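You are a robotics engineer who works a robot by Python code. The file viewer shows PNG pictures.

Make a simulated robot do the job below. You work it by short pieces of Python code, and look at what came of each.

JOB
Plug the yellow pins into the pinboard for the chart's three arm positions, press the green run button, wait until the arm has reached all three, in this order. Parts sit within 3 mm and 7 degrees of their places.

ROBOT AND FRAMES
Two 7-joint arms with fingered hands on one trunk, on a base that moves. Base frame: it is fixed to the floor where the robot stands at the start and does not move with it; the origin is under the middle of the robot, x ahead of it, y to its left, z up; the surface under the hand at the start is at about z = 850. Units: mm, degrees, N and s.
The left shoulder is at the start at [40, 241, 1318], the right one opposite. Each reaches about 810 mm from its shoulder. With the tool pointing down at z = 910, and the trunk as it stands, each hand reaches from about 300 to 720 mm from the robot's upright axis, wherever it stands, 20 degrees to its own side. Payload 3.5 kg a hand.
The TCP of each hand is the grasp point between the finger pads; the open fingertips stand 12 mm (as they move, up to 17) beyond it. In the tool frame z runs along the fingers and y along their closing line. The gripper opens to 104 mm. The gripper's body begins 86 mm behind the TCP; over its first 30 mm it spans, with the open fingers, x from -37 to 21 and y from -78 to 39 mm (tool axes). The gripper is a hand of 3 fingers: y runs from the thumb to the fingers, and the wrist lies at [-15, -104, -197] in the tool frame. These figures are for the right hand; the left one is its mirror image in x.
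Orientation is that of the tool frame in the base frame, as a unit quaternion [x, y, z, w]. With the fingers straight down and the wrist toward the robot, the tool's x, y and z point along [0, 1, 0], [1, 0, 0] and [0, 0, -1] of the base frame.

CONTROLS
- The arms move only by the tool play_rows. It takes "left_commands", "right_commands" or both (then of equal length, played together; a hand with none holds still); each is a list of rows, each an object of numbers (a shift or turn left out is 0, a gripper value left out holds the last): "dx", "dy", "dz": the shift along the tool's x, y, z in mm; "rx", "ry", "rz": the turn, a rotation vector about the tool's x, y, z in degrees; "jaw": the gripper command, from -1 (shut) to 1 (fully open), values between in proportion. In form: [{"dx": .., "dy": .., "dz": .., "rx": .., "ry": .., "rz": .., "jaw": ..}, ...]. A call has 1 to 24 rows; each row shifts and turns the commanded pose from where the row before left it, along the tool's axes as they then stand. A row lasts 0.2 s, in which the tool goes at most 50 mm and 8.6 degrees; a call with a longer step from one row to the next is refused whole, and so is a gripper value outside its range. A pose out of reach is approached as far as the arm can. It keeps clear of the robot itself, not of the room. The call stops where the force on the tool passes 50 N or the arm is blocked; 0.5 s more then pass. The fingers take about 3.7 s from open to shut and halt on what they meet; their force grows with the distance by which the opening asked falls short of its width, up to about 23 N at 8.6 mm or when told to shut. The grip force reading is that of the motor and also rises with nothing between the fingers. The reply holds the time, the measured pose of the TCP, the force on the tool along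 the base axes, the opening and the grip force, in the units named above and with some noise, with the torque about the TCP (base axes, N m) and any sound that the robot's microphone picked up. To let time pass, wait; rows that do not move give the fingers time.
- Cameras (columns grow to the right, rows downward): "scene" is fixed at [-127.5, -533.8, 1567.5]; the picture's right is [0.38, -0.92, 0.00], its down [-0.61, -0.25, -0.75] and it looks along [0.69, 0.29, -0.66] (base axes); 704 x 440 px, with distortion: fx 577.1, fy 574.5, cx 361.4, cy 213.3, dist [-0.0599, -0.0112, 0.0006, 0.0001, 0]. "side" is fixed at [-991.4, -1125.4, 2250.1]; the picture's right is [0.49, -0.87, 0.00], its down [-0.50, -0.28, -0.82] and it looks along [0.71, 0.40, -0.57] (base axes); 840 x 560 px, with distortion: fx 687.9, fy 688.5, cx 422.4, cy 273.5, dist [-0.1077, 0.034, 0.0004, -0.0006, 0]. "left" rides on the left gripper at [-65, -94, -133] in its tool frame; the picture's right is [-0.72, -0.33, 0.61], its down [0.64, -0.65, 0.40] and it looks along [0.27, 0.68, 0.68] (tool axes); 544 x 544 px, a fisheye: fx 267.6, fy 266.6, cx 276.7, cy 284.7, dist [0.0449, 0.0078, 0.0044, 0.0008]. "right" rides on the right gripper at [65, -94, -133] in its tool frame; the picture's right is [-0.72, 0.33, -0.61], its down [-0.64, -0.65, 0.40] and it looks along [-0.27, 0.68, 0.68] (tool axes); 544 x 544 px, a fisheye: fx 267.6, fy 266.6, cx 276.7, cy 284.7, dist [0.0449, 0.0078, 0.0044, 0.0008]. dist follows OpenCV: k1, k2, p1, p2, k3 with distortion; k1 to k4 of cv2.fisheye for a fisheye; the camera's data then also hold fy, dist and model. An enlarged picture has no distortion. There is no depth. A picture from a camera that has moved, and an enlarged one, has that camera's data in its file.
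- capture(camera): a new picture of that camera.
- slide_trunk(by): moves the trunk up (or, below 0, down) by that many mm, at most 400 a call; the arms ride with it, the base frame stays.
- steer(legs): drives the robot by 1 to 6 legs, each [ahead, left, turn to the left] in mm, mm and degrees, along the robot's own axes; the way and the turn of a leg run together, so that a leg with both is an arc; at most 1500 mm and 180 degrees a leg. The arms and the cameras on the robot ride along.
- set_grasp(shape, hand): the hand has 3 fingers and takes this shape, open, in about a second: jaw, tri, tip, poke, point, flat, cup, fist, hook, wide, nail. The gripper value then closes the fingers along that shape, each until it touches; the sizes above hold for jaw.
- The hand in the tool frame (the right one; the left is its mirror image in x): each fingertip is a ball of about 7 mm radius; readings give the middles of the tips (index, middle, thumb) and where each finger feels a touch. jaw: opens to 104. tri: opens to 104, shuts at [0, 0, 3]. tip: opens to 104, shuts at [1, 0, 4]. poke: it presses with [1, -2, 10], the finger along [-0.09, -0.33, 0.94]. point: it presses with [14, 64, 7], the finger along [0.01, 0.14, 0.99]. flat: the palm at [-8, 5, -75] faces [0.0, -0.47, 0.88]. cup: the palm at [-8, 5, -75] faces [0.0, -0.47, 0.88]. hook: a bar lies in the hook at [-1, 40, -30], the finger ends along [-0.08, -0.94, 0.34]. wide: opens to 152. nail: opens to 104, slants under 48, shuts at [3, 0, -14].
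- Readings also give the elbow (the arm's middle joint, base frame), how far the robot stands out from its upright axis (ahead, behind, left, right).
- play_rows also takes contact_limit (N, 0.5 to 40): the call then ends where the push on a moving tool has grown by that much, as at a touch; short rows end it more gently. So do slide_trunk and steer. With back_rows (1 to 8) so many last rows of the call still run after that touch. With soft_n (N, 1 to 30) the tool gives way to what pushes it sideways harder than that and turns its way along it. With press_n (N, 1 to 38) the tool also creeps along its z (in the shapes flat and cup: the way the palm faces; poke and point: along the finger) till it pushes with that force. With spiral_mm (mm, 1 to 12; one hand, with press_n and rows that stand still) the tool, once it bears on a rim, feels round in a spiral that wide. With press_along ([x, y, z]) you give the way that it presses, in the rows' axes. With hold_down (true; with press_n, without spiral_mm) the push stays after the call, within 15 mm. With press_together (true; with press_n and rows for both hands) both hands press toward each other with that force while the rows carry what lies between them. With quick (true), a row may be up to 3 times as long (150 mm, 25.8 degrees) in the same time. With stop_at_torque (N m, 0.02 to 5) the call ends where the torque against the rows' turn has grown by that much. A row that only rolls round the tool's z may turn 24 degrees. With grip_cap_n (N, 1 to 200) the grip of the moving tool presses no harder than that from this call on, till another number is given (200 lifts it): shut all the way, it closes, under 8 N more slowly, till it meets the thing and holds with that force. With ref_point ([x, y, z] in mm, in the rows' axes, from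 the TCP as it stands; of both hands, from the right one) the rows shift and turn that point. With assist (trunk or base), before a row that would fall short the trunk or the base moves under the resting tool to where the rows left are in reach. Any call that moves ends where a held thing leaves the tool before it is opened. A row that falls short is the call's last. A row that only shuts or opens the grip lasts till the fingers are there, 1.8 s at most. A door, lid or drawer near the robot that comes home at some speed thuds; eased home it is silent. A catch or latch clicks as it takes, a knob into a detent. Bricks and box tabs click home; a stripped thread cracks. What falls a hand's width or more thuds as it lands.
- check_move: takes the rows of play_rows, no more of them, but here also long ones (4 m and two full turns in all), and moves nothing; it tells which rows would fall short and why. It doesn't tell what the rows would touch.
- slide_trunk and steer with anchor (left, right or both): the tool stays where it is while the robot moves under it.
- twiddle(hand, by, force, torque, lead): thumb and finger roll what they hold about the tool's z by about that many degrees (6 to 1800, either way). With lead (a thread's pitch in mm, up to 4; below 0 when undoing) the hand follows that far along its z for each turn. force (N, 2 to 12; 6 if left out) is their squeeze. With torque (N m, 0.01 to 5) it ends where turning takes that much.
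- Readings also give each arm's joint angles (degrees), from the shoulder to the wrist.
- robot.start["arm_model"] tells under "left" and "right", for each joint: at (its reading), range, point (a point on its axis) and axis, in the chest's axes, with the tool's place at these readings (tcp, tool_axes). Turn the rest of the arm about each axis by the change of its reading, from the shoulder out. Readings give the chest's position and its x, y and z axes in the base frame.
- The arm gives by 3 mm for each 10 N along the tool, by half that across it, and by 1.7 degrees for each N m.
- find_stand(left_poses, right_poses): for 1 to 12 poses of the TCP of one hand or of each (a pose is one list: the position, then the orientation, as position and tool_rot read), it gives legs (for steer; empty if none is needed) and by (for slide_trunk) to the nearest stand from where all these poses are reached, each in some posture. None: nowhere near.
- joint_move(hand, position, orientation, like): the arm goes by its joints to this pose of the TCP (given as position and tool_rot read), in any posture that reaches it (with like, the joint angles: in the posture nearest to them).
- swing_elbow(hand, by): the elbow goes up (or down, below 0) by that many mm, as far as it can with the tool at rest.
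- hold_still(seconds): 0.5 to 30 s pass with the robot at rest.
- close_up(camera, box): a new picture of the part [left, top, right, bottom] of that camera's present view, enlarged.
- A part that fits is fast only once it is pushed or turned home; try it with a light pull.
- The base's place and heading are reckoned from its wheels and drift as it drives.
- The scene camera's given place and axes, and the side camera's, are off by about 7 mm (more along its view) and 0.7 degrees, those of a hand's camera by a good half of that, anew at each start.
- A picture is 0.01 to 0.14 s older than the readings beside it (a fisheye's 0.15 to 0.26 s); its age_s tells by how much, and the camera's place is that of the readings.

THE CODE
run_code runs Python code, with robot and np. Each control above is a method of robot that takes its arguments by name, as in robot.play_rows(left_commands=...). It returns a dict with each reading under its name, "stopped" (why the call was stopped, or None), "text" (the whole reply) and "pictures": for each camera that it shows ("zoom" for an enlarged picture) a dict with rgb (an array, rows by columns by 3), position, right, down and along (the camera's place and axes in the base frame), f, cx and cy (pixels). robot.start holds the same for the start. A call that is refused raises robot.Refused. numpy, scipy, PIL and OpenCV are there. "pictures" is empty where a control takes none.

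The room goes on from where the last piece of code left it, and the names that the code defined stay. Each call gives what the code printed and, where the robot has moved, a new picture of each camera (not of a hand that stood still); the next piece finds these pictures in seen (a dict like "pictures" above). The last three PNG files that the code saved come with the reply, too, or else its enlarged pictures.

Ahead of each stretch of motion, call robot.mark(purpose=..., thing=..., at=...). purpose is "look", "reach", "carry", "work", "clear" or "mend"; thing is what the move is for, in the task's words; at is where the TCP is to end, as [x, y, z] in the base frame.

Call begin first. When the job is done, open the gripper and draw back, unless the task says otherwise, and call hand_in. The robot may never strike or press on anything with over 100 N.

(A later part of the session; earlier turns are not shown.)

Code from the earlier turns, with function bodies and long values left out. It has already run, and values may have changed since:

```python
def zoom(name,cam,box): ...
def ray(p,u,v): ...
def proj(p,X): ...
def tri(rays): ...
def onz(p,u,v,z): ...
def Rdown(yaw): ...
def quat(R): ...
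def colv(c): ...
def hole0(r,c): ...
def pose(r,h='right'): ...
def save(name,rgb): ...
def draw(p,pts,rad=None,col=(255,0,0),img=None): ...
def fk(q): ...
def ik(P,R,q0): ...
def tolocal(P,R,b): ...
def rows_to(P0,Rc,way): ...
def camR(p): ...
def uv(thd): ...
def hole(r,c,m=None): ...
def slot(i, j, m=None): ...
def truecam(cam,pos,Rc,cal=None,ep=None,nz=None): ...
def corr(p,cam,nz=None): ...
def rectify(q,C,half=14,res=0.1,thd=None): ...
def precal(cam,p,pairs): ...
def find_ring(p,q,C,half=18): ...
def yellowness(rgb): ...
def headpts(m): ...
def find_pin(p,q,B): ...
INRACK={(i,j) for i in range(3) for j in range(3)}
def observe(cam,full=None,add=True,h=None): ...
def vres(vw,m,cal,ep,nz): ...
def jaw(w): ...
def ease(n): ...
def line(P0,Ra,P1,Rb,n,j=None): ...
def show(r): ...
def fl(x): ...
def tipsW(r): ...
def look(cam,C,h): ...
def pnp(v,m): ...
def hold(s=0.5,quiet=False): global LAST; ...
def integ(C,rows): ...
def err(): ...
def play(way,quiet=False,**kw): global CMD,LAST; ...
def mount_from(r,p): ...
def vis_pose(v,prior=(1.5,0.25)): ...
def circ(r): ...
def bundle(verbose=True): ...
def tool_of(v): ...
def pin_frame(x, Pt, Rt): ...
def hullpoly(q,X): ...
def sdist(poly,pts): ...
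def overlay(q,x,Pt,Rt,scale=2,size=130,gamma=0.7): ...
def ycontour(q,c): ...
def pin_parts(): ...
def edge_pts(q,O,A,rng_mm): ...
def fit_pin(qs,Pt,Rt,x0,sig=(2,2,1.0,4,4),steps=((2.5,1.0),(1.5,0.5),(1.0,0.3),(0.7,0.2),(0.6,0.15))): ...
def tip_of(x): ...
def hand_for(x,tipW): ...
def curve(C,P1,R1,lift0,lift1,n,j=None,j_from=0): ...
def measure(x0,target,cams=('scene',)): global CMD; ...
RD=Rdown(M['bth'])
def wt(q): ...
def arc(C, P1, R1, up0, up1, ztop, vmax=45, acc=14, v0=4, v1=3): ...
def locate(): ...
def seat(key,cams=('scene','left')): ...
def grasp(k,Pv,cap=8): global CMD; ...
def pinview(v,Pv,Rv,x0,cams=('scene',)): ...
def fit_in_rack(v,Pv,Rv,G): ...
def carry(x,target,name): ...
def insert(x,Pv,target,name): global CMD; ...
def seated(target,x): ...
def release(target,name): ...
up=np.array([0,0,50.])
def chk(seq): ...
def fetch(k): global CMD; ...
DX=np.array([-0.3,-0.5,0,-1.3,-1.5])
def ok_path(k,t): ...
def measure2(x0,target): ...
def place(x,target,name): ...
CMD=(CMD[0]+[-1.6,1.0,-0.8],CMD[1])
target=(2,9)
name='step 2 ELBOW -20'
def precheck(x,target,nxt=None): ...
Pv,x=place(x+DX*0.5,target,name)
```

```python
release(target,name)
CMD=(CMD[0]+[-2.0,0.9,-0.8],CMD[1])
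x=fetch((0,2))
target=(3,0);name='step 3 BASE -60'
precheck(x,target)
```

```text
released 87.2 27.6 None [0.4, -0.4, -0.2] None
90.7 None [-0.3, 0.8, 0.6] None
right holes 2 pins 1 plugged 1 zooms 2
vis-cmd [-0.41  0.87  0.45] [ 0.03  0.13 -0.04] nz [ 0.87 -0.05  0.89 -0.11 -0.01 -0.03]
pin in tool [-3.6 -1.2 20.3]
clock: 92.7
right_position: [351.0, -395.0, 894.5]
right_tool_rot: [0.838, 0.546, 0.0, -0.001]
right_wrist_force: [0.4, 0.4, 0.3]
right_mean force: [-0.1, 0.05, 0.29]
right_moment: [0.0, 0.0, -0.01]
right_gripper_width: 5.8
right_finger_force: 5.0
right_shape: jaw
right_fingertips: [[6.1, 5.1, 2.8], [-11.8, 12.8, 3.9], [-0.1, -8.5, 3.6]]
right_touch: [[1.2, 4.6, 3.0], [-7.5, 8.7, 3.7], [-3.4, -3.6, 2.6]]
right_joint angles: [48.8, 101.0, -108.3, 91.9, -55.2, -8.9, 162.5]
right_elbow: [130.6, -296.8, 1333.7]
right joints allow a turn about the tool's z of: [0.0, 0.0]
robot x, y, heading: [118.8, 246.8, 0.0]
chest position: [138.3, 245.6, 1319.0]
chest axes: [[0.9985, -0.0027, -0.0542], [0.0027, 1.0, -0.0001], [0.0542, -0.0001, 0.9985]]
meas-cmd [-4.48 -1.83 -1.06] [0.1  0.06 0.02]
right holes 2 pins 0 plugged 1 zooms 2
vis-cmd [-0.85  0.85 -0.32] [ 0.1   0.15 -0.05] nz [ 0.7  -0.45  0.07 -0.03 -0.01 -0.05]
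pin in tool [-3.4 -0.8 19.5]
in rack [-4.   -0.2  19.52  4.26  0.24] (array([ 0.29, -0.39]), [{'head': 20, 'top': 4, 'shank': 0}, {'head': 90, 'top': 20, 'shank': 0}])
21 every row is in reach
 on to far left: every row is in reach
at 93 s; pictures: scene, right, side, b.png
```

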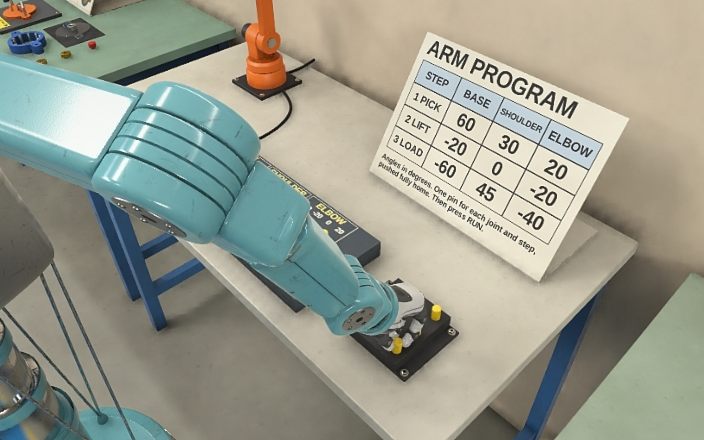

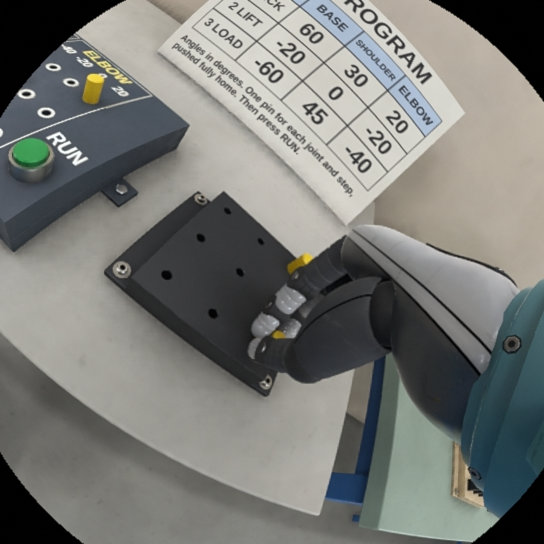

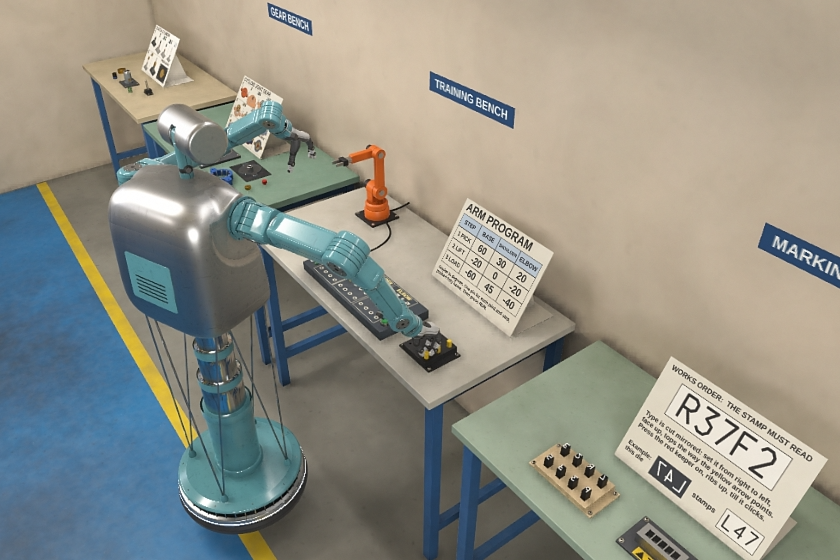

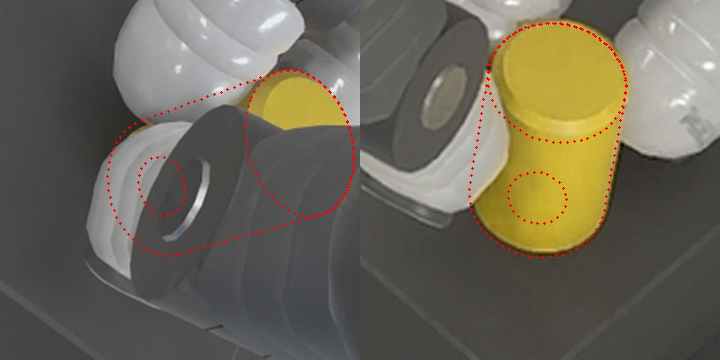

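```python
k=(0,2)
tgt=CMD[0]+RD@np.array([-1.6,0.9,0.6])
robot.mark(purpose='mend',thing='grip on yellow pin',at=fl(tgt))
r=play([(CMD[0],RD,jaw(20)),(tgt,RD),(tgt,RD),(tgt,RD)],quiet=True);print(r['right_gripper_width'],r['right_fingertips'],r.get('right_touch'))
INRACK.add(k);v,Pv,Rv=locate();print('pin in tool',Rv.T@(slot(*k)-Pv));fit_in_rack(v,Pv,Rv,Rv.T@(slot(*k)-Pv));INRACK.discard(k)
r=play([(tgt,RD,-1),(tgt,RD),(tgt,RD)],grip_cap_n=8)
if r['right_finger_force']<4.5: r=play([CMD,CMD])
v,Pv,Rv=locate();x=fit_in_rack(v,Pv,Rv,Rv.T@(slot(*k)-Pv))
precheck(x,target)
```

```text
20.9 [[6.3, 17.5, 3.9], [-10.9, 16.8, 4.3], [0.2, -18.6, 2.9]] None
right holes 2 pins 0 plugged 1 zooms 2
vis-cmd [ 0.03  0.96 -0.27] [0.12 0.21 0.03] nz [-0.85  0.69  0.13  0.06  0.03 -0.01]
pin in tool [-2.3 -2.5 18.9]
in rack [-2.5  -2.61 19.61 -0.05  0.78] (array([ 0.22, -0.34]), [{'head': 78, 'top': 24, 'shank': 0}, {'head': 111, 'top': 22, 'shank': 0}])
clock: 96.4
right_position: [352.4, -396.7, 895.4]
right_tool_rot: [0.838, 0.546, 0.0, -0.001]
right_wrist_force: [-0.1, 0.0, 0.4]
right_mean force: [-0.09, 0.04, 0.32]
right_moment: [-0.01, 0.0, -0.03]
right_gripper_width: 6.9
right_finger_force: 5.9
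right_shape: jaw
right_fingertips: [[6.4, 7.5, 2.9], [-11.2, 10.2, 3.7], [1.6, -11.6, 2.0]]
right_touch: [[1.7, 4.2, 3.1], [-8.0, 6.1, 3.8], [-0.8, -6.0, 3.8]]
right_joint angles: [49.7, 100.8, -108.9, 91.4, -56.2, -8.4, 163.4]
right_elbow: [131.0, -296.2, 1335.9]
right joints allow a turn about the tool's z of: [0.0, 0.0]
robot x, y, heading: [118.8, 246.8, 0.0]
chest position: [138.4, 245.5, 1319.0]
chest axes: [[0.9985, -0.0027, -0.0542], [0.0027, 1.0, 0.0], [0.0542, -0.0001, 0.9985]]
meas-cmd [-3.26 -1.7   0.44] [0.1  0.06 0.02]
right holes 2 pins 0 plugged 1 zooms 2
vis-cmd [ 0.25  0.74 -0.05] [0.11 0.17 0.01] nz [-0.7   0.64  0.27  0.06  0.   -0.02]
in rack [-2.23 -1.89 19.52  3.8  -0.02] (array([ 0.23, -0.23]), [{'head': 43, 'top': 7, 'shank': 0}, {'head': 83, 'top': 18, 'shank': 0}])
21 every row is in reach
 on to far left: every row is in reach
at 96 s; pictures: scene, side, b.png
```

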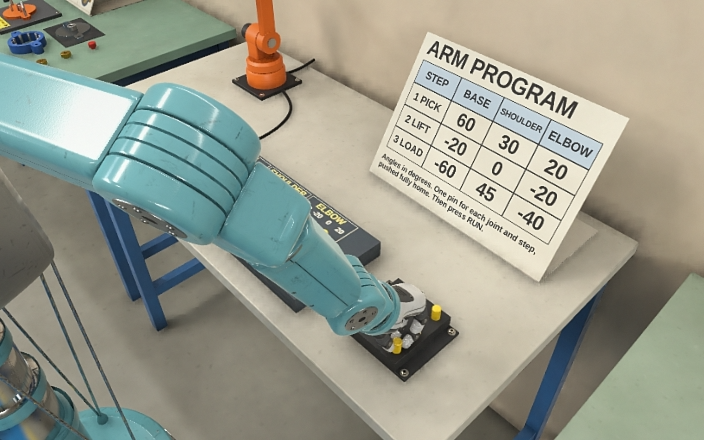

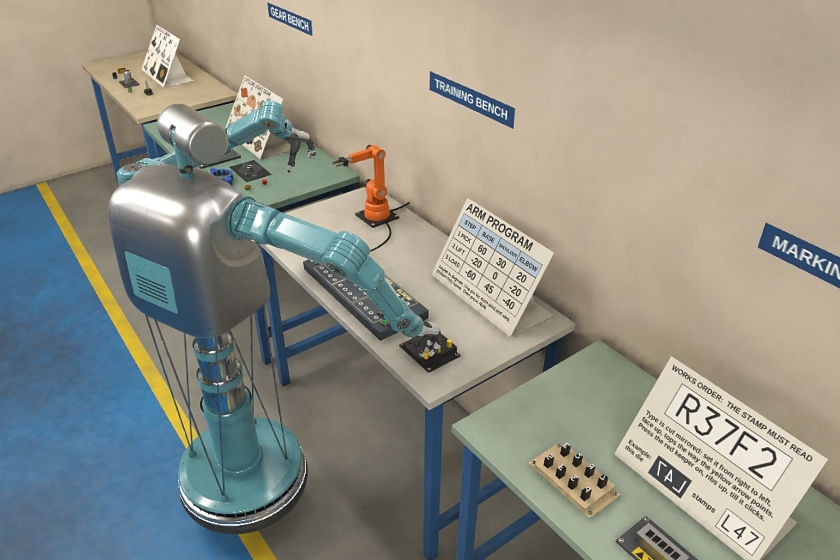

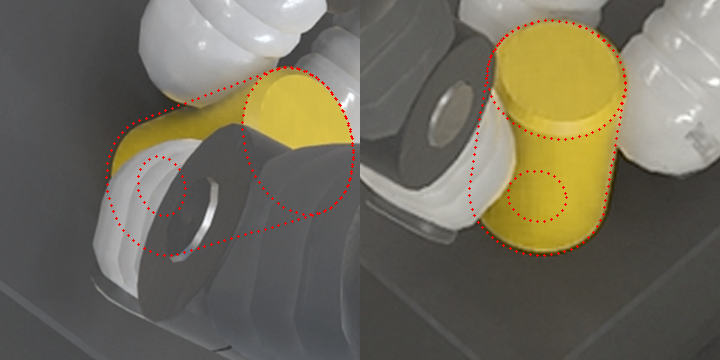

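```python
GO=np.array([-2.3,-2.2,19.6])
CMD=(CMD[0]+[1.3,-1.2,1.0],CMD[1])
Pv,x=place(x+DX*0.7,target,name)
```

```text
clock: 101.3
right_position: [573.6, 147.8, 926.5]
right_tool_rot: [0.837, 0.546, -0.016, 0.018]
right_wrist_force: [-0.3, -0.3, 0.4]
right_mean force: [0.14, -0.09, -0.39]
right_moment: [-0.03, 0.0, 0.0]
right_gripper_width: 5.2
right_finger_force: 6.6
right_shape: jaw
right_fingertips: [[5.4, 7.6, 2.9], [-11.2, 10.2, 3.7], [-0.5, -11.1, 2.8]]
right_touch: [[2.4, 4.3, 4.2], [-7.7, 6.8, 4.0], [-2.4, -5.4, 3.6]]
right_joint angles: [33.0, 13.5, -55.5, 101.1, -5.5, -100.7, 73.4]
right_elbow: [319.9, -43.7, 1067.8]
right joints allow a turn about the tool's z of: [40.0, -230.0]
robot x, y, heading: [118.8, 246.8, 0.0]
chest position: [138.4, 245.5, 1319.2]
chest axes: [[0.9985, -0.0027, -0.0541], [0.0027, 1.0, 0.0], [0.0541, -0.0001, 0.9985]]
meas-cmd [-1.79 -1.37 -1.82] [0.34 0.22 0.1 ]
right holes 20 pins 1 plugged 3 zooms 4
vis-cmd [ 1.5   0.63 -2.05] [0.35 0.16 0.05] nz [ 1.55 -1.7   0.65  0.04  0.09 -0.07]
[-3.2  -2.41 19.72  2.34 -0.85] (array([ 0.01, -0.02]), [{'head': 41, 'top': 6, 'shank': 21}, {'head': 90, 'top': 21, 'shank': 40}]) 
   tip-hole [0.92 0.04 4.78] tilt [-0.18 -0.24] 1-view diff [ 0.07 -0.15 -0.31]
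good True
clock: 103.2
right_position: [571.3, 148.6, 903.3]
right_tool_rot: [0.838, 0.546, -0.014, 0.013]
right_wrist_force: [0.3, 0.3, -0.6]
right_mean force: [-0.23, -0.2, -0.06]
right_moment: [-0.03, -0.01, -0.01]
right_gripper_width: 6.0
right_finger_force: 8.3
right_shape: jaw
right_fingertips: [[5.4, 7.6, 2.9], [-12.0, 10.1, 2.8], [-0.5, -11.1, 2.8]]
right_touch: [[1.4, 3.5, 2.4], [-7.5, 5.6, 3.4], [-2.5, -5.9, 3.2]]
right_joint angles: [31.2, 13.6, -55.9, 98.2, -6.4, -96.6, 74.7]
right_elbow: [314.7, -44.4, 1064.5]
right joints allow a turn about the tool's z of: [50.0, -190.0]
robot x, y, heading: [118.8, 246.8, 0.0]
chest position: [138.4, 245.5, 1319.2]
chest axes: [[0.9985, -0.0027, -0.0541], [0.0027, 1.0, 0.0], [0.0541, -0.0002, 0.9985]]
meas-cmd [-4.55 -1.01  2.28] [0.36 0.36 0.03]
right holes 14 pins 0 plugged 2 zooms 4
vis-cmd [-0.1  -0.65  1.41] [0.22 0.39 0.05] nz [ 1.96 -1.97  0.23 -0.06  0.03 -0.03]
seat: head-hole [-0.23 -0.35 -0.55] tilt [-0.24 -0.27] [-3.01 -2.5  19.18  1.96 -0.52] (array([-0.05,  0.02]), [{'head': 40, 'top': 6, 'shank': 0}, {'head': 89, 'top': 20, 'shank': 0}])
at 103 s; pictures: scene, right, side, c.png, a.png
```

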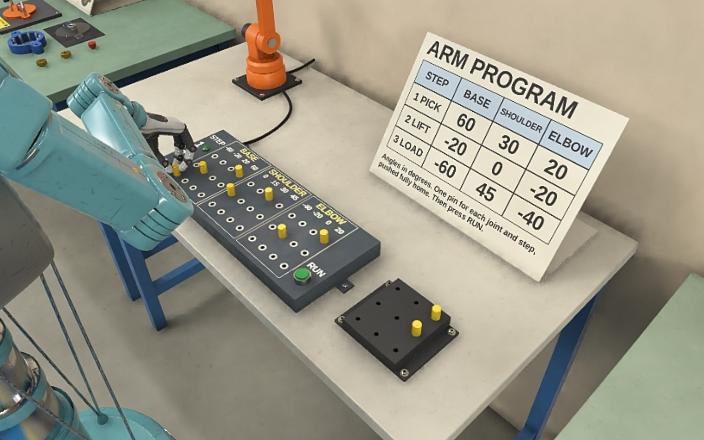

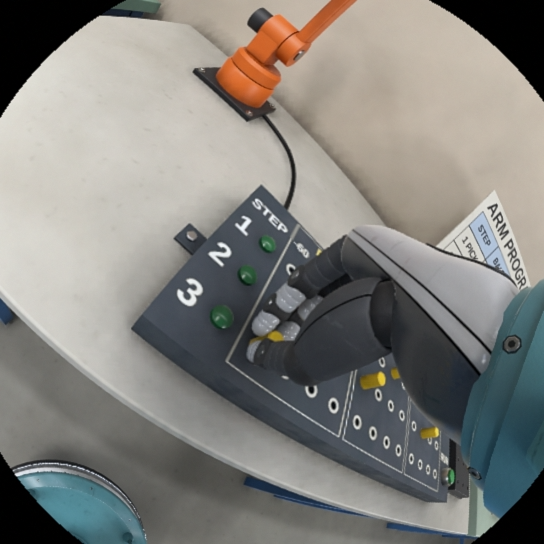

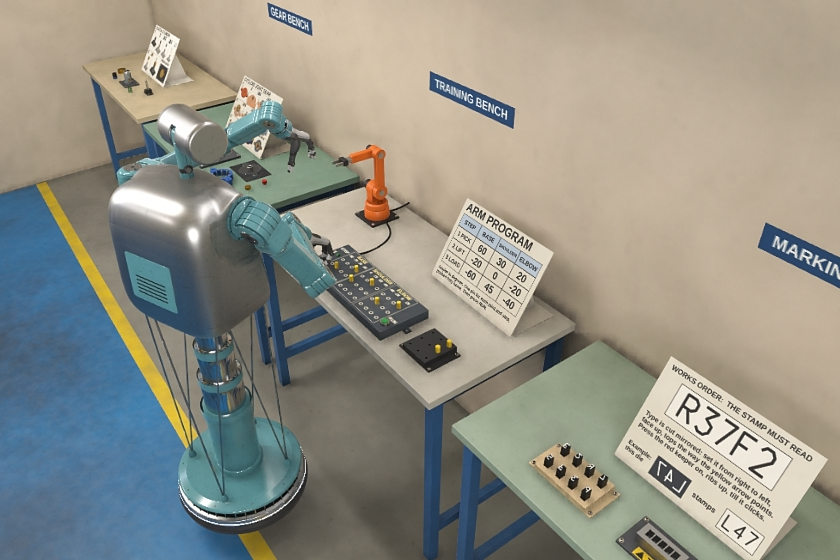

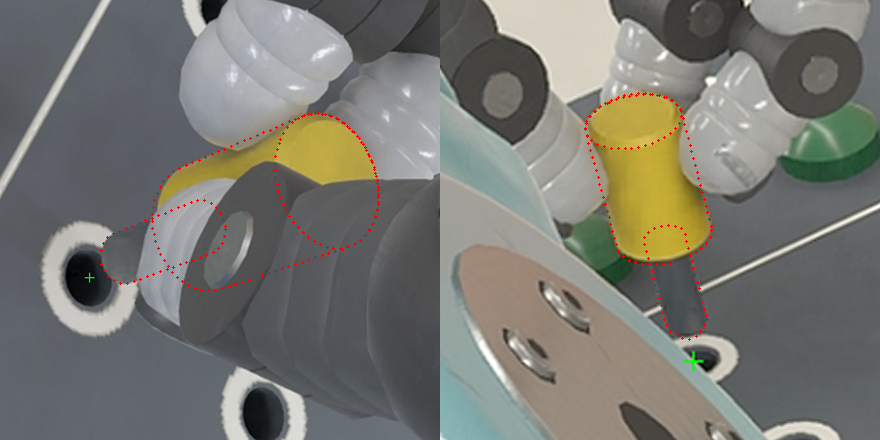

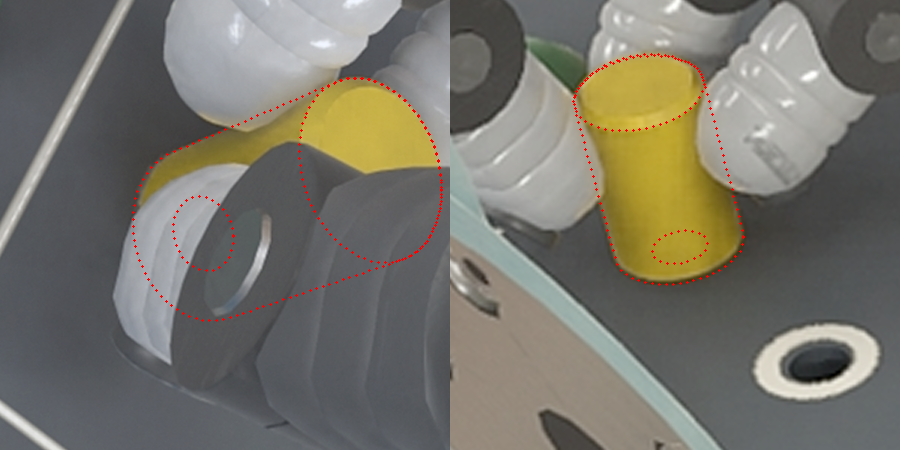

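```python
C1=CMD[0]-[0,0,1.5]
r=play([(C1,CMD[1])]*3,contact_limit=8,quiet=True);print(r['right_mean force'],r['stopped'])
e=seated(target,x);assert e[2]<-0.4
release(target,name)
CMD=(CMD[0]+[-2.4,0.4,1.0],CMD[1])
x=fetch((1,2))
target=(3,7);name='step 3 SHOULDER 45'
precheck(x,target)
```

```text
[0.18, 0.08, 2.84] None
right holes 14 pins 0 plugged 2 zooms 4
vis-cmd [-0.41 -0.65  2.22] [0.24 0.23 0.04] nz [ 1.71 -2.33 -0.06 -0.14  0.01 -0.04]
seat: head-hole [-0.27 -0.33 -0.79] tilt [ 0.26 -0.01] [-2.92 -2.31 18.72  2.31 -0.3 ] (array([ 0.01, -0.1 ]), [{'head': 39, 'top': 6, 'shank': 0}, {'head': 89, 'top': 21, 'shank': 0}])
released 105.4 28.7 None [0.4, -0.3, 1.2] None
109.9 None [-0.1, -0.1, -0.4] [None, [-7.1, 40.8, -3.8], None]
right holes 0 pins 1 plugged 1 zooms 2
vis-cmd [-0.35  0.34  0.69] [ 0.07  0.18 -0.24] nz [-1.34 -0.44  0.67 -0.07  0.13 -0.07]
pin in tool [-2.5 -1.7 20.3]
clock: 112.6
right_position: [393.2, -413.0, 894.6]
right_tool_rot: [0.839, 0.544, 0.001, -0.001]
right_wrist_force: [0.9, -0.3, 1.2]
right_mean force: [0.02, 0.06, 0.13]
right_moment: [0.03, -0.01, -0.01]
right_gripper_width: 4.7
right_finger_force: 5.5
right_shape: jaw
right_fingertips: [[5.7, 4.3, 2.4], [-11.6, 10.1, 4.0], [0.0, -12.1, 2.4]]
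right_touch: [[1.3, 2.2, 4.0], [-8.6, 6.3, 3.3], [-1.4, -5.9, 3.1]]
right_joint angles: [57.2, 96.1, -110.4, 83.5, -34.3, -2.1, 141.9]
right_elbow: [148.8, -298.0, 1315.5]
right joints allow a turn about the tool's z of: [0.0, 0.0]
robot x, y, heading: [118.8, 246.8, 0.0]
chest position: [138.3, 245.6, 1319.5]
chest axes: [[0.9985, -0.0027, -0.054], [0.0027, 1.0, 0.0], [0.054, -0.0001, 0.9985]]
meas-cmd [-2.39 -1.36 -0.76] [ 0.16 -0.03 -0.23]
right holes 0 pins 0 plugged 1 zooms 2
vis-cmd [1.68 1.31 0.1 ] [ 0.17  0.04 -0.14] nz [0. 0. 0. 0. 0. 0.]
pin in tool [-4.2 -3.2 19.7]
in rack [-4.44 -2.28 20.22  3.18  0.87] (array([0.04, 0.14]), [{'head': 30, 'top': 6, 'shank': 0}, {'head': 90, 'top': 19, 'shank': 0}])
16 every row is in reach
 on to far left: every row is in reach
at 113 s; pictures: scene, right, side, a.png, b.png
```

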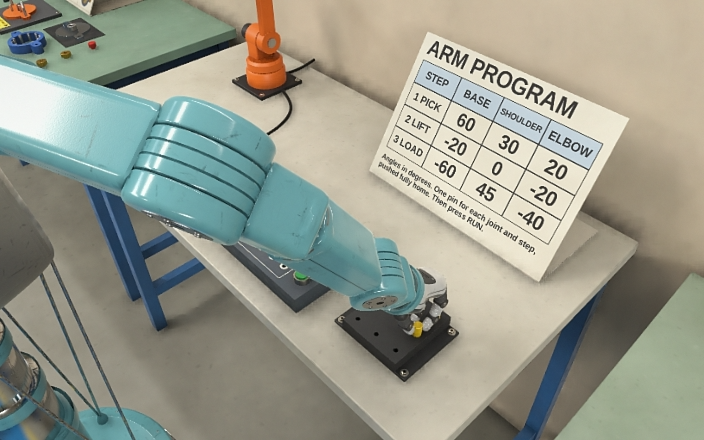

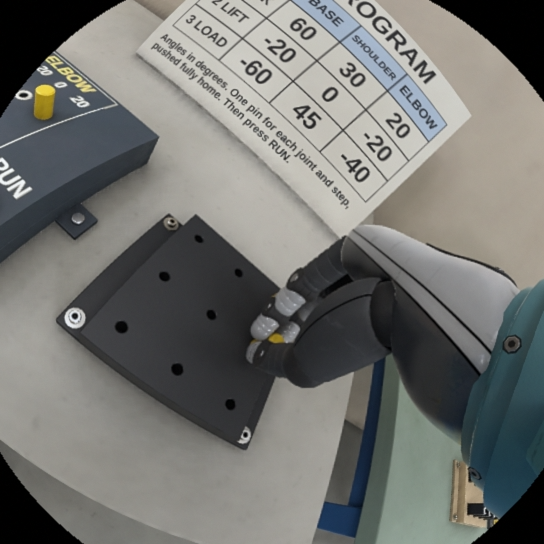

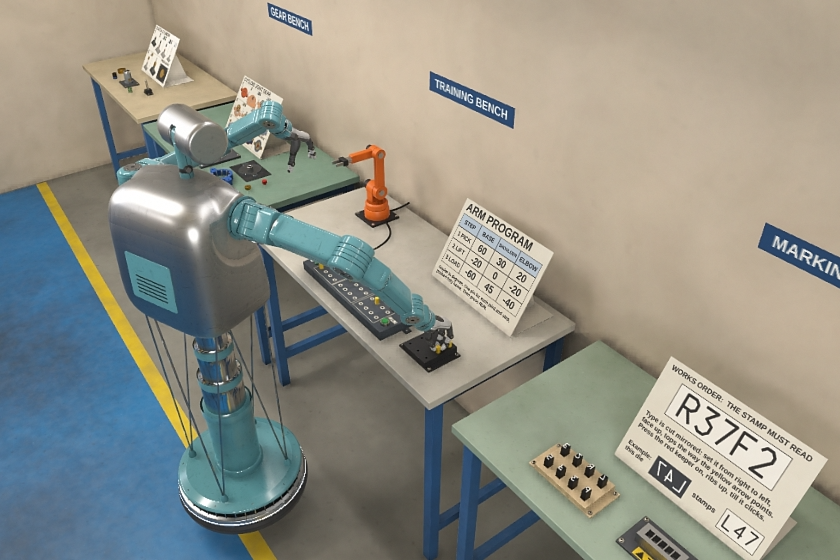

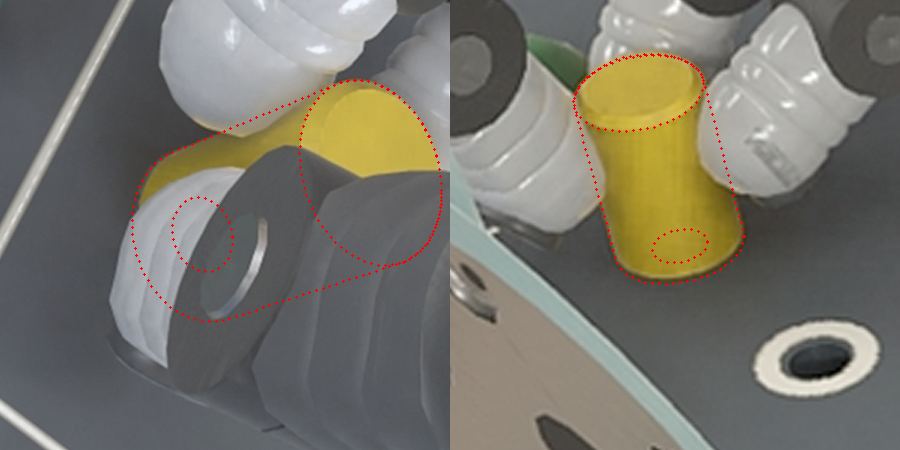

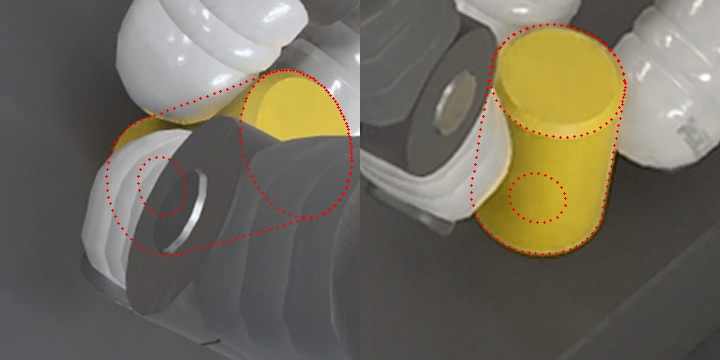

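```python
CMD=(CMD[0]+[1.8,-0.2,1.0],CMD[1])
Pv,x=place(x+DX*0.7,target,name)
```

```text
clock: 116.5
right_position: [485.0, -49.2, 928.5]
right_tool_rot: [0.839, 0.544, -0.015, 0.009]
right_wrist_force: [-0.7, 0.0, 0.4]
right_mean force: [-0.08, 0.01, 0.05]
right_moment: [-0.02, 0.01, 0.02]
right_gripper_width: 3.9
right_finger_force: 5.2
right_shape: jaw
right_fingertips: [[5.7, 4.3, 2.4], [-11.6, 10.1, 4.0], [0.0, -12.1, 2.4]]
right_touch: [[0.6, 1.6, 3.9], [-9.2, 6.1, 3.9], [-1.9, -7.3, 3.1]]
right_joint angles: [7.9, 51.2, -35.9, 129.4, 6.9, -87.3, 73.8]
right_elbow: [198.1, -218.5, 1120.9]
right joints allow a turn about the tool's z of: [60.0, -260.0]
robot x, y, heading: [118.8, 246.8, 0.0]
chest position: [138.3, 245.5, 1319.6]
chest axes: [[0.9985, -0.0027, -0.0539], [0.0027, 1.0, 0.0], [0.0539, -0.0002, 0.9985]]
meas-cmd [-3.72 -0.62 -0.44] [ 0.34  0.12 -0.23]
right holes 22 pins 0 plugged 5 zooms 8
vis-cmd [0.56 1.79 0.58] [ 0.33  0.16 -0.13] nz [ 1.2  -0.16  1.31 -0.05  0.06  0.05]
[-4.7  -3.35 20.26  2.49 -1.44] (array([-0.15,  0.5 ]), [{'head': 34, 'top': 5, 'shank': 23}, {'head': 95, 'top': 21, 'shank': 33}]) 
   tip-hole [-0.57  2.5   7.54] tilt [-1.22  1.05] 1-view diff [ 0.14 -0.21 -0.23]
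good False
at 117 s; pictures: scene, right, side, c.png
```

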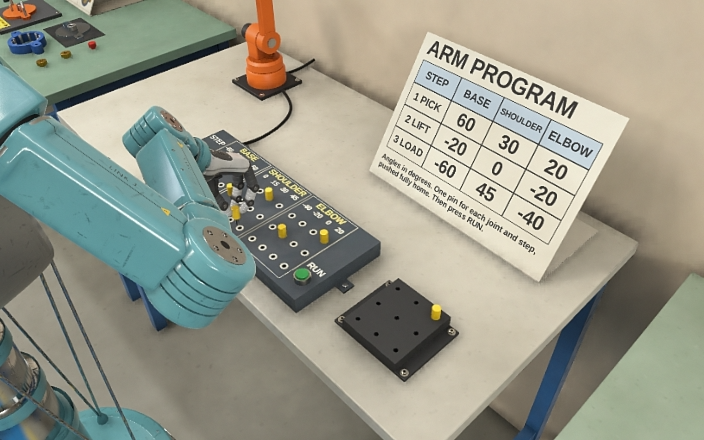

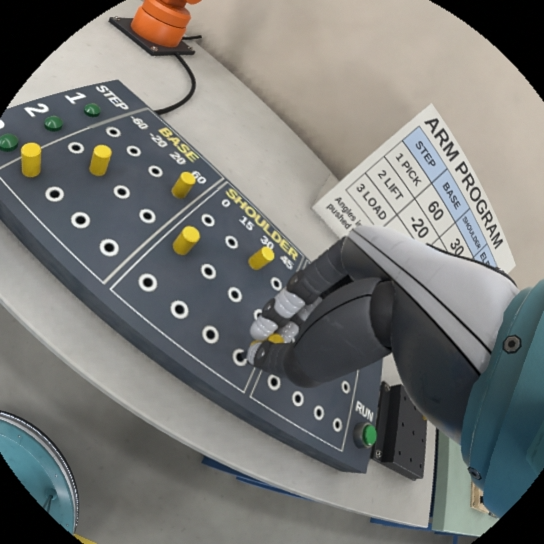

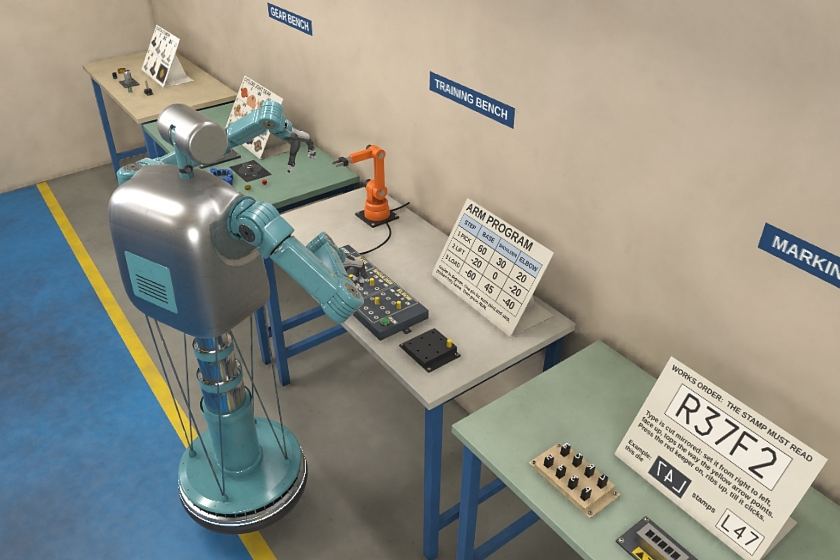

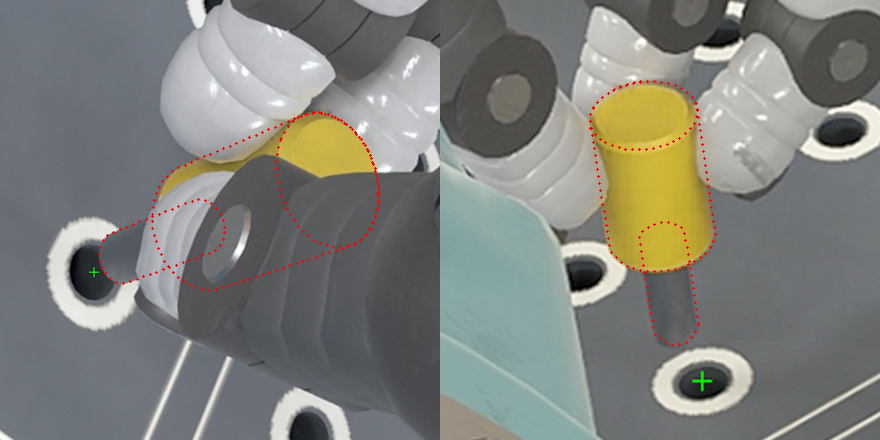

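```python
hold(0.5,quiet=True)
Pv,x,good=measure2(x,target);print('good',good)
if good: insert(x,Pv,target,name);e=seated(target,x)
```

```text
right holes 22 pins 0 plugged 5 zooms 8
vis-cmd [0.36 1.68 0.19] [ 0.32  0.18 -0.16] nz [ 0.99 -0.51  0.72 -0.07  0.07  0.  ]
[-4.47 -3.68 19.72  2.4  -1.29] (array([ 0.11, -0.03]), [{'head': 33, 'top': 5, 'shank': 22}, {'head': 96, 'top': 22, 'shank': 38}]) 
   tip-hole [-0.96  2.69  7.69] tilt [-1.14  0.89] 1-view diff [-0.02  0.03  0.23]
good True
clock: 119.0
right_position: [485.9, -51.1, 900.8]
right_tool_rot: [0.839, 0.544, -0.011, 0.016]
right_wrist_force: [-1.0, 2.3, 4.6]
right_mean force: [-1.69, 1.54, 4.52]
right_moment: [-0.01, 0.03, -0.01]
right_gripper_width: 5.1
right_finger_force: 8.1
right_shape: jaw
right_fingertips: [[6.2, 3.5, 2.0], [-11.7, 8.6, 4.0], [0.0, -12.1, 2.4]]
right_touch: [[0.4, 1.7, 2.9], [-10.5, 5.2, 4.3], [-1.3, -7.3, 3.5]]
right_joint angles: [5.8, 49.9, -37.4, 125.1, 2.6, -82.4, 74.8]
right_elbow: [190.8, -214.0, 1112.0]
right joints allow a turn about the tool's z of: [70.0, -260.0]
robot x, y, heading: [118.8, 246.8, 0.0]
chest position: [137.9, 245.9, 1319.6]
chest axes: [[0.9986, -0.0028, -0.0536], [0.0027, 1.0, -0.0003], [0.0536, 0.0001, 0.9986]]
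meas-cmd [-3.38 -2.11 -0.21] [ 0.49  0.26 -0.21]
right holes 20 pins 0 plugged 5 zooms 6
vis-cmd [ 0.64 -0.68  0.98] [ 0.44  0.25 -0.08] nz [ 1.77 -0.81 -0.65  0.02 -0.01  0.01]
seat: head-hole [ 0.25 -0.53 -0.72] tilt [-0.16  0.15] [-4.63 -3.93 18.91  2.17 -1.09] (array([-0.  , -0.09]), [{'head': 32, 'top': 5, 'shank': 0}, {'head': 93, 'top': 22, 'shank': 0}])
at 119 s; pictures: scene, right, side, c.png, a.png
```

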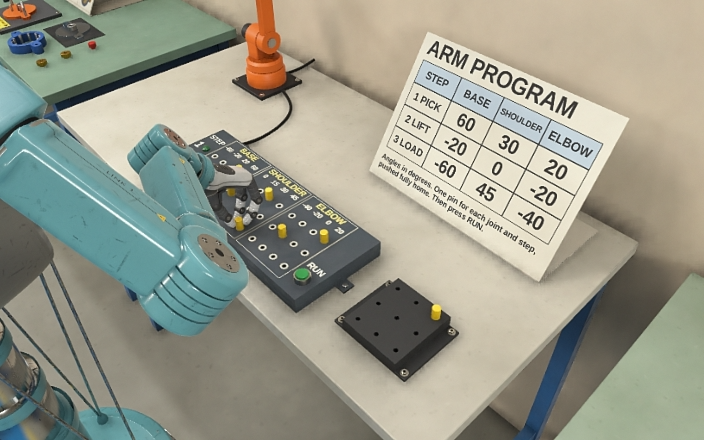

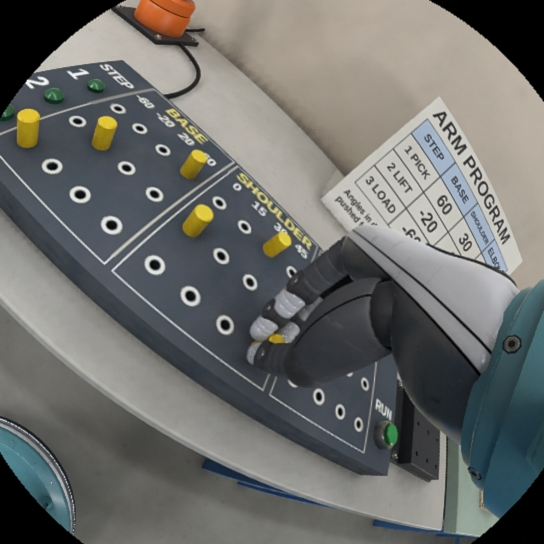

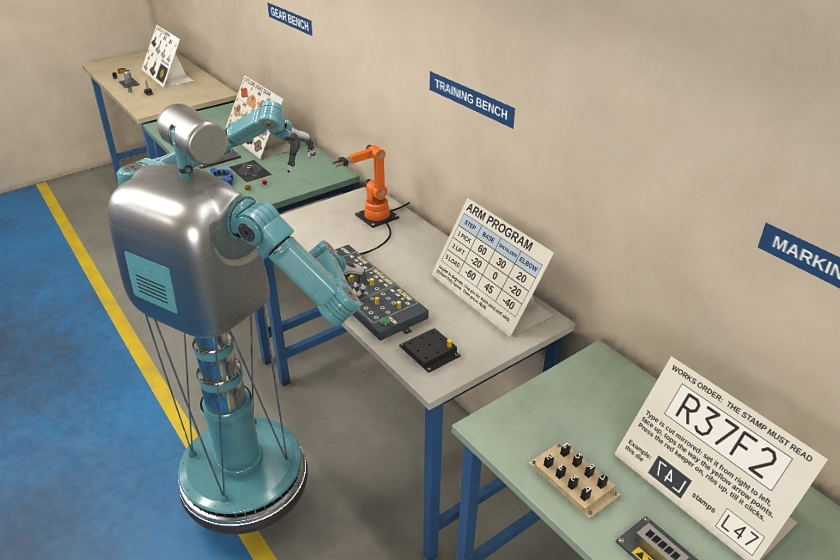

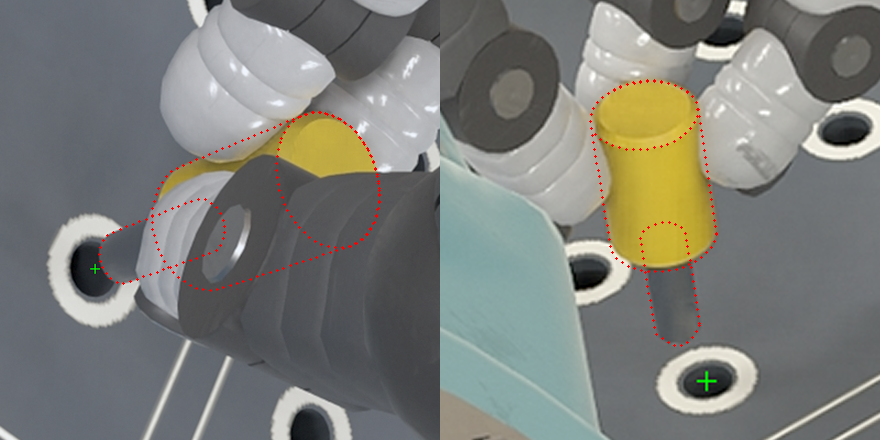

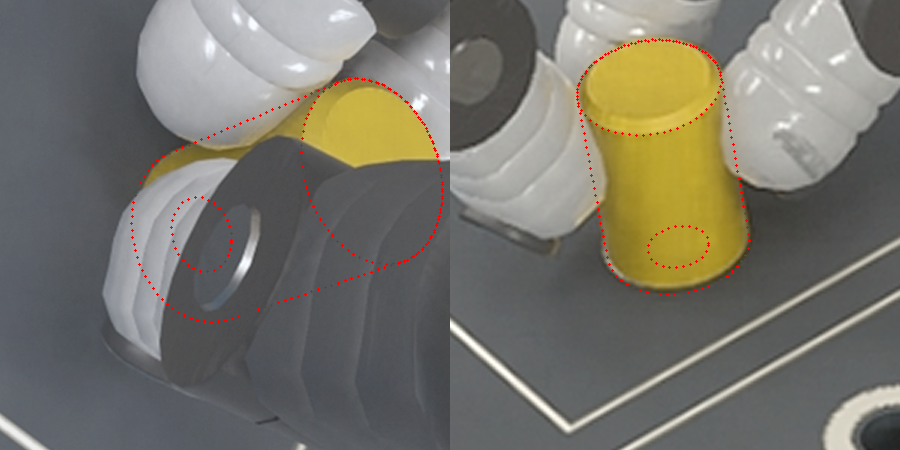

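```python
release(target,name)
GO=np.array([-1.6,-2.0,19.3])
CMD=(CMD[0]+[-1.8,-0.3,-0.8],CMD[1])
x=fetch((2,2))
target=(3,8);name='step 3 ELBOW -40'
precheck(x,target)
```

```text
released 121.2 27.9 None [0.5, -0.7, 0.5] None
124.9 None [0.7, 0.2, 0.4] None
right holes 0 pins 1 plugged 0 zooms 1
vis-cmd [ 0.55 -0.39 -2.17] [-0.16  0.26  0.14] nz [-0.81  0.2   2.49 -0.06  0.06 -0.03]
pin in tool [-1.4 -2.6 17.1]
clock: 127.1
right_position: [433.9, -431.7, 891.4]
right_tool_rot: [0.838, 0.545, -0.001, -0.001]
right_wrist_force: [0.7, 0.3, 0.8]
right_mean force: [-0.14, 0.05, 0.17]
right_moment: [0.03, -0.01, -0.01]
right_gripper_width: 4.6
right_finger_force: 5.4
right_shape: jaw
right_fingertips: [[5.9, 7.4, 3.6], [-10.6, 9.5, 4.4], [-0.5, -12.9, 3.4]]
right_touch: [[2.5, 3.8, 4.2], [-7.4, 3.6, 3.9], [-1.0, -7.6, 3.0]]
right_joint angles: [-66.4, 92.5, 13.5, 72.7, -3.0, 2.8, 114.7]
right_elbow: [185.6, -292.2, 1303.6]
right joints allow a turn about the tool's z of: [50.0, 0.0]
robot x, y, heading: [118.8, 246.8, 0.0]
chest position: [138.3, 245.5, 1319.7]
chest axes: [[0.9985, -0.0027, -0.0539], [0.0027, 1.0, 0.0], [0.0539, -0.0001, 0.9985]]
meas-cmd [-1.44 -1.75 -3.66] [ 0.03  0.16 -0.08]
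right holes 0 pins 0 plugged 0 zooms 0
vis-cmd [ 1.57 -0.05 -4.74] [-0.08  0.2   0.2 ] nz [0. 0. 0. 0. 0. 0.]
pin in tool [-2.1 -3.4 14.6]
in rack [-2.16 -3.14 15.81 -0.65  0.3 ] (array([ 0.55, -0.48]), [{'head': 49, 'top': 10, 'shank': 0}, {'head': 76, 'top': 16, 'shank': 0}])
16 every row is in reach
 on to far left: every row is in reach
at 127 s; pictures: scene, right, side, b.png
```

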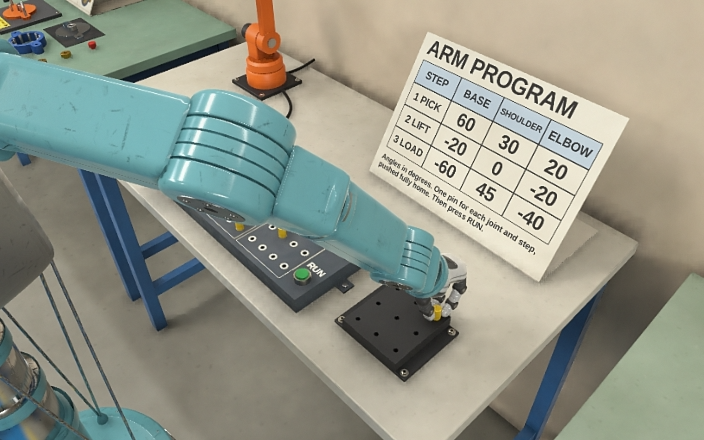

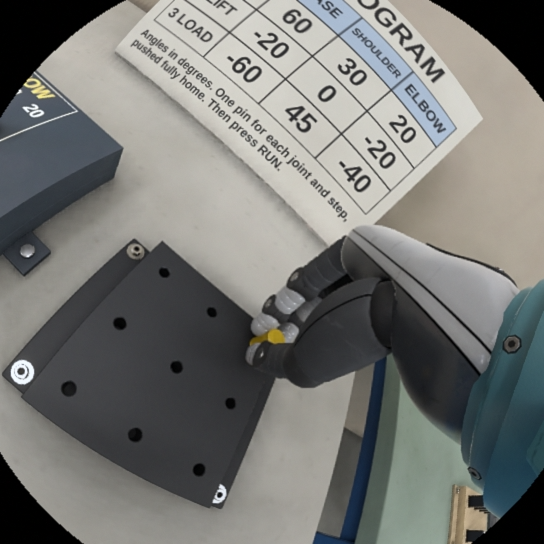

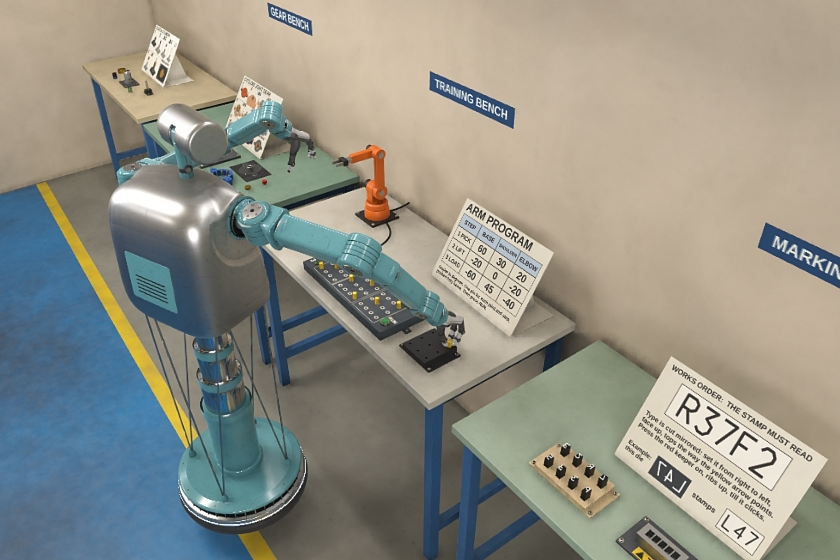

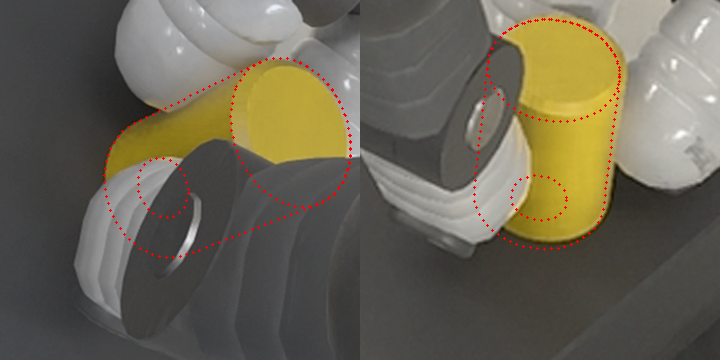

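```python
x[2]=16.6
CMD=(CMD[0]+[1.5,0.5,0.0],CMD[1])
x=x+DX*0.3
carry(x,target,name)
Pv,x,good=measure2(x,target);print('good',good)
if not good:
    hold(0.5,quiet=True);Pv,x,good=measure2(x,target);print('good',good)
if good: insert(x,Pv,target,name);e=seated(target,x)
```

```text
clock: 130.7
right_position: [469.3, -89.1, 925.0]
right_tool_rot: [0.839, 0.544, 0.009, -0.008]
right_wrist_force: [-0.1, 0.4, -0.4]
right_mean force: [-0.14, 0.63, -0.32]
right_moment: [-0.02, 0.0, -0.04]
right_gripper_width: 5.3
right_finger_force: 5.6
right_shape: jaw
right_fingertips: [[5.9, 7.4, 3.6], [-12.3, 9.4, 4.1], [1.2, -12.7, 2.2]]
right_touch: [[1.9, 3.7, 3.7], [-8.4, 4.5, 4.4], [-0.6, -7.8, 2.6]]
right_joint angles: [-4.4, 60.7, -26.1, 130.3, 10.6, -74.5, 77.3]
right_elbow: [162.5, -252.7, 1158.5]
right joints allow a turn about the tool's z of: [70.0, -50.0]
robot x, y, heading: [118.8, 246.8, 0.0]
chest position: [137.8, 245.5, 1322.7]
chest axes: [[0.9986, -0.0027, -0.0536], [0.0027, 1.0, 0.0], [0.0536, -0.0002, 0.9986]]
meas-cmd [-3.31 -2.39 -0.56] [ 0.44  0.19 -0.23]
right holes 21 pins 0 plugged 5 zooms 6
vis-cmd [-0.07 -0.74 -0.75] [ 0.26  0.24 -0.06] nz [ 0.33 -1.    0.61 -0.04  0.06 -0.03]
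[-2.55 -2.91 16.26 -1.51 -0.22] (array([-0.  , -0.06]), [{'head': 52, 'top': 9, 'shank': 14}, {'head': 82, 'top': 23, 'shank': 36}]) 
   tip-hole [-0.07 -1.13  6.6 ] tilt [-0.5  -0.14] 1-view diff [-0.1   0.03  0.18]
good True
clock: 133.0
right_position: [469.7, -88.4, 898.7]
right_tool_rot: [0.838, 0.545, 0.014, -0.007]
right_wrist_force: [0.7, -0.1, 2.9]
right_mean force: [0.4, 0.58, 2.5]
right_moment: [0.03, 0.02, -0.03]
right_gripper_width: 5.3
right_finger_force: 8.1
right_shape: jaw
right_fingertips: [[5.9, 7.4, 3.6], [-11.4, 8.4, 4.2], [0.3, -10.9, 2.7]]
right_touch: [[2.1, 3.6, 4.0], [-8.0, 5.1, 4.3], [-1.9, -6.5, 2.4]]
right_joint angles: [-5.6, 58.0, -27.8, 126.2, 6.6, -70.7, 77.5]
right_elbow: [156.3, -245.7, 1148.3]
right joints allow a turn about the tool's z of: [80.0, -50.0]
robot x, y, heading: [118.8, 246.8, 0.0]
chest position: [137.8, 245.7, 1322.7]
chest axes: [[0.9986, -0.0027, -0.0536], [0.0027, 1.0, -0.0001], [0.0536, 0.0, 0.9986]]
meas-cmd [-2.61 -2.    0.95] [ 0.26 -0.1  -0.08]
right holes 19 pins 0 plugged 5 zooms 6
vis-cmd [ 0.28 -0.52  1.26] [ 0.09 -0.02 -0.08] nz [-0.11 -0.79  0.43 -0.05  0.04 -0.05]
seat: head-hole [ 0.13 -0.4  -0.72] tilt [-0.2  0.3] [-2.52 -3.08 15.73 -1.41 -0.5 ] (array([-0.03, -0.03]), [{'head': 44, 'top': 9, 'shank': 0}, {'head': 82, 'top': 23, 'shank': 0}])
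at 133 s; pictures: scene, right, side, c.png, a.png
```

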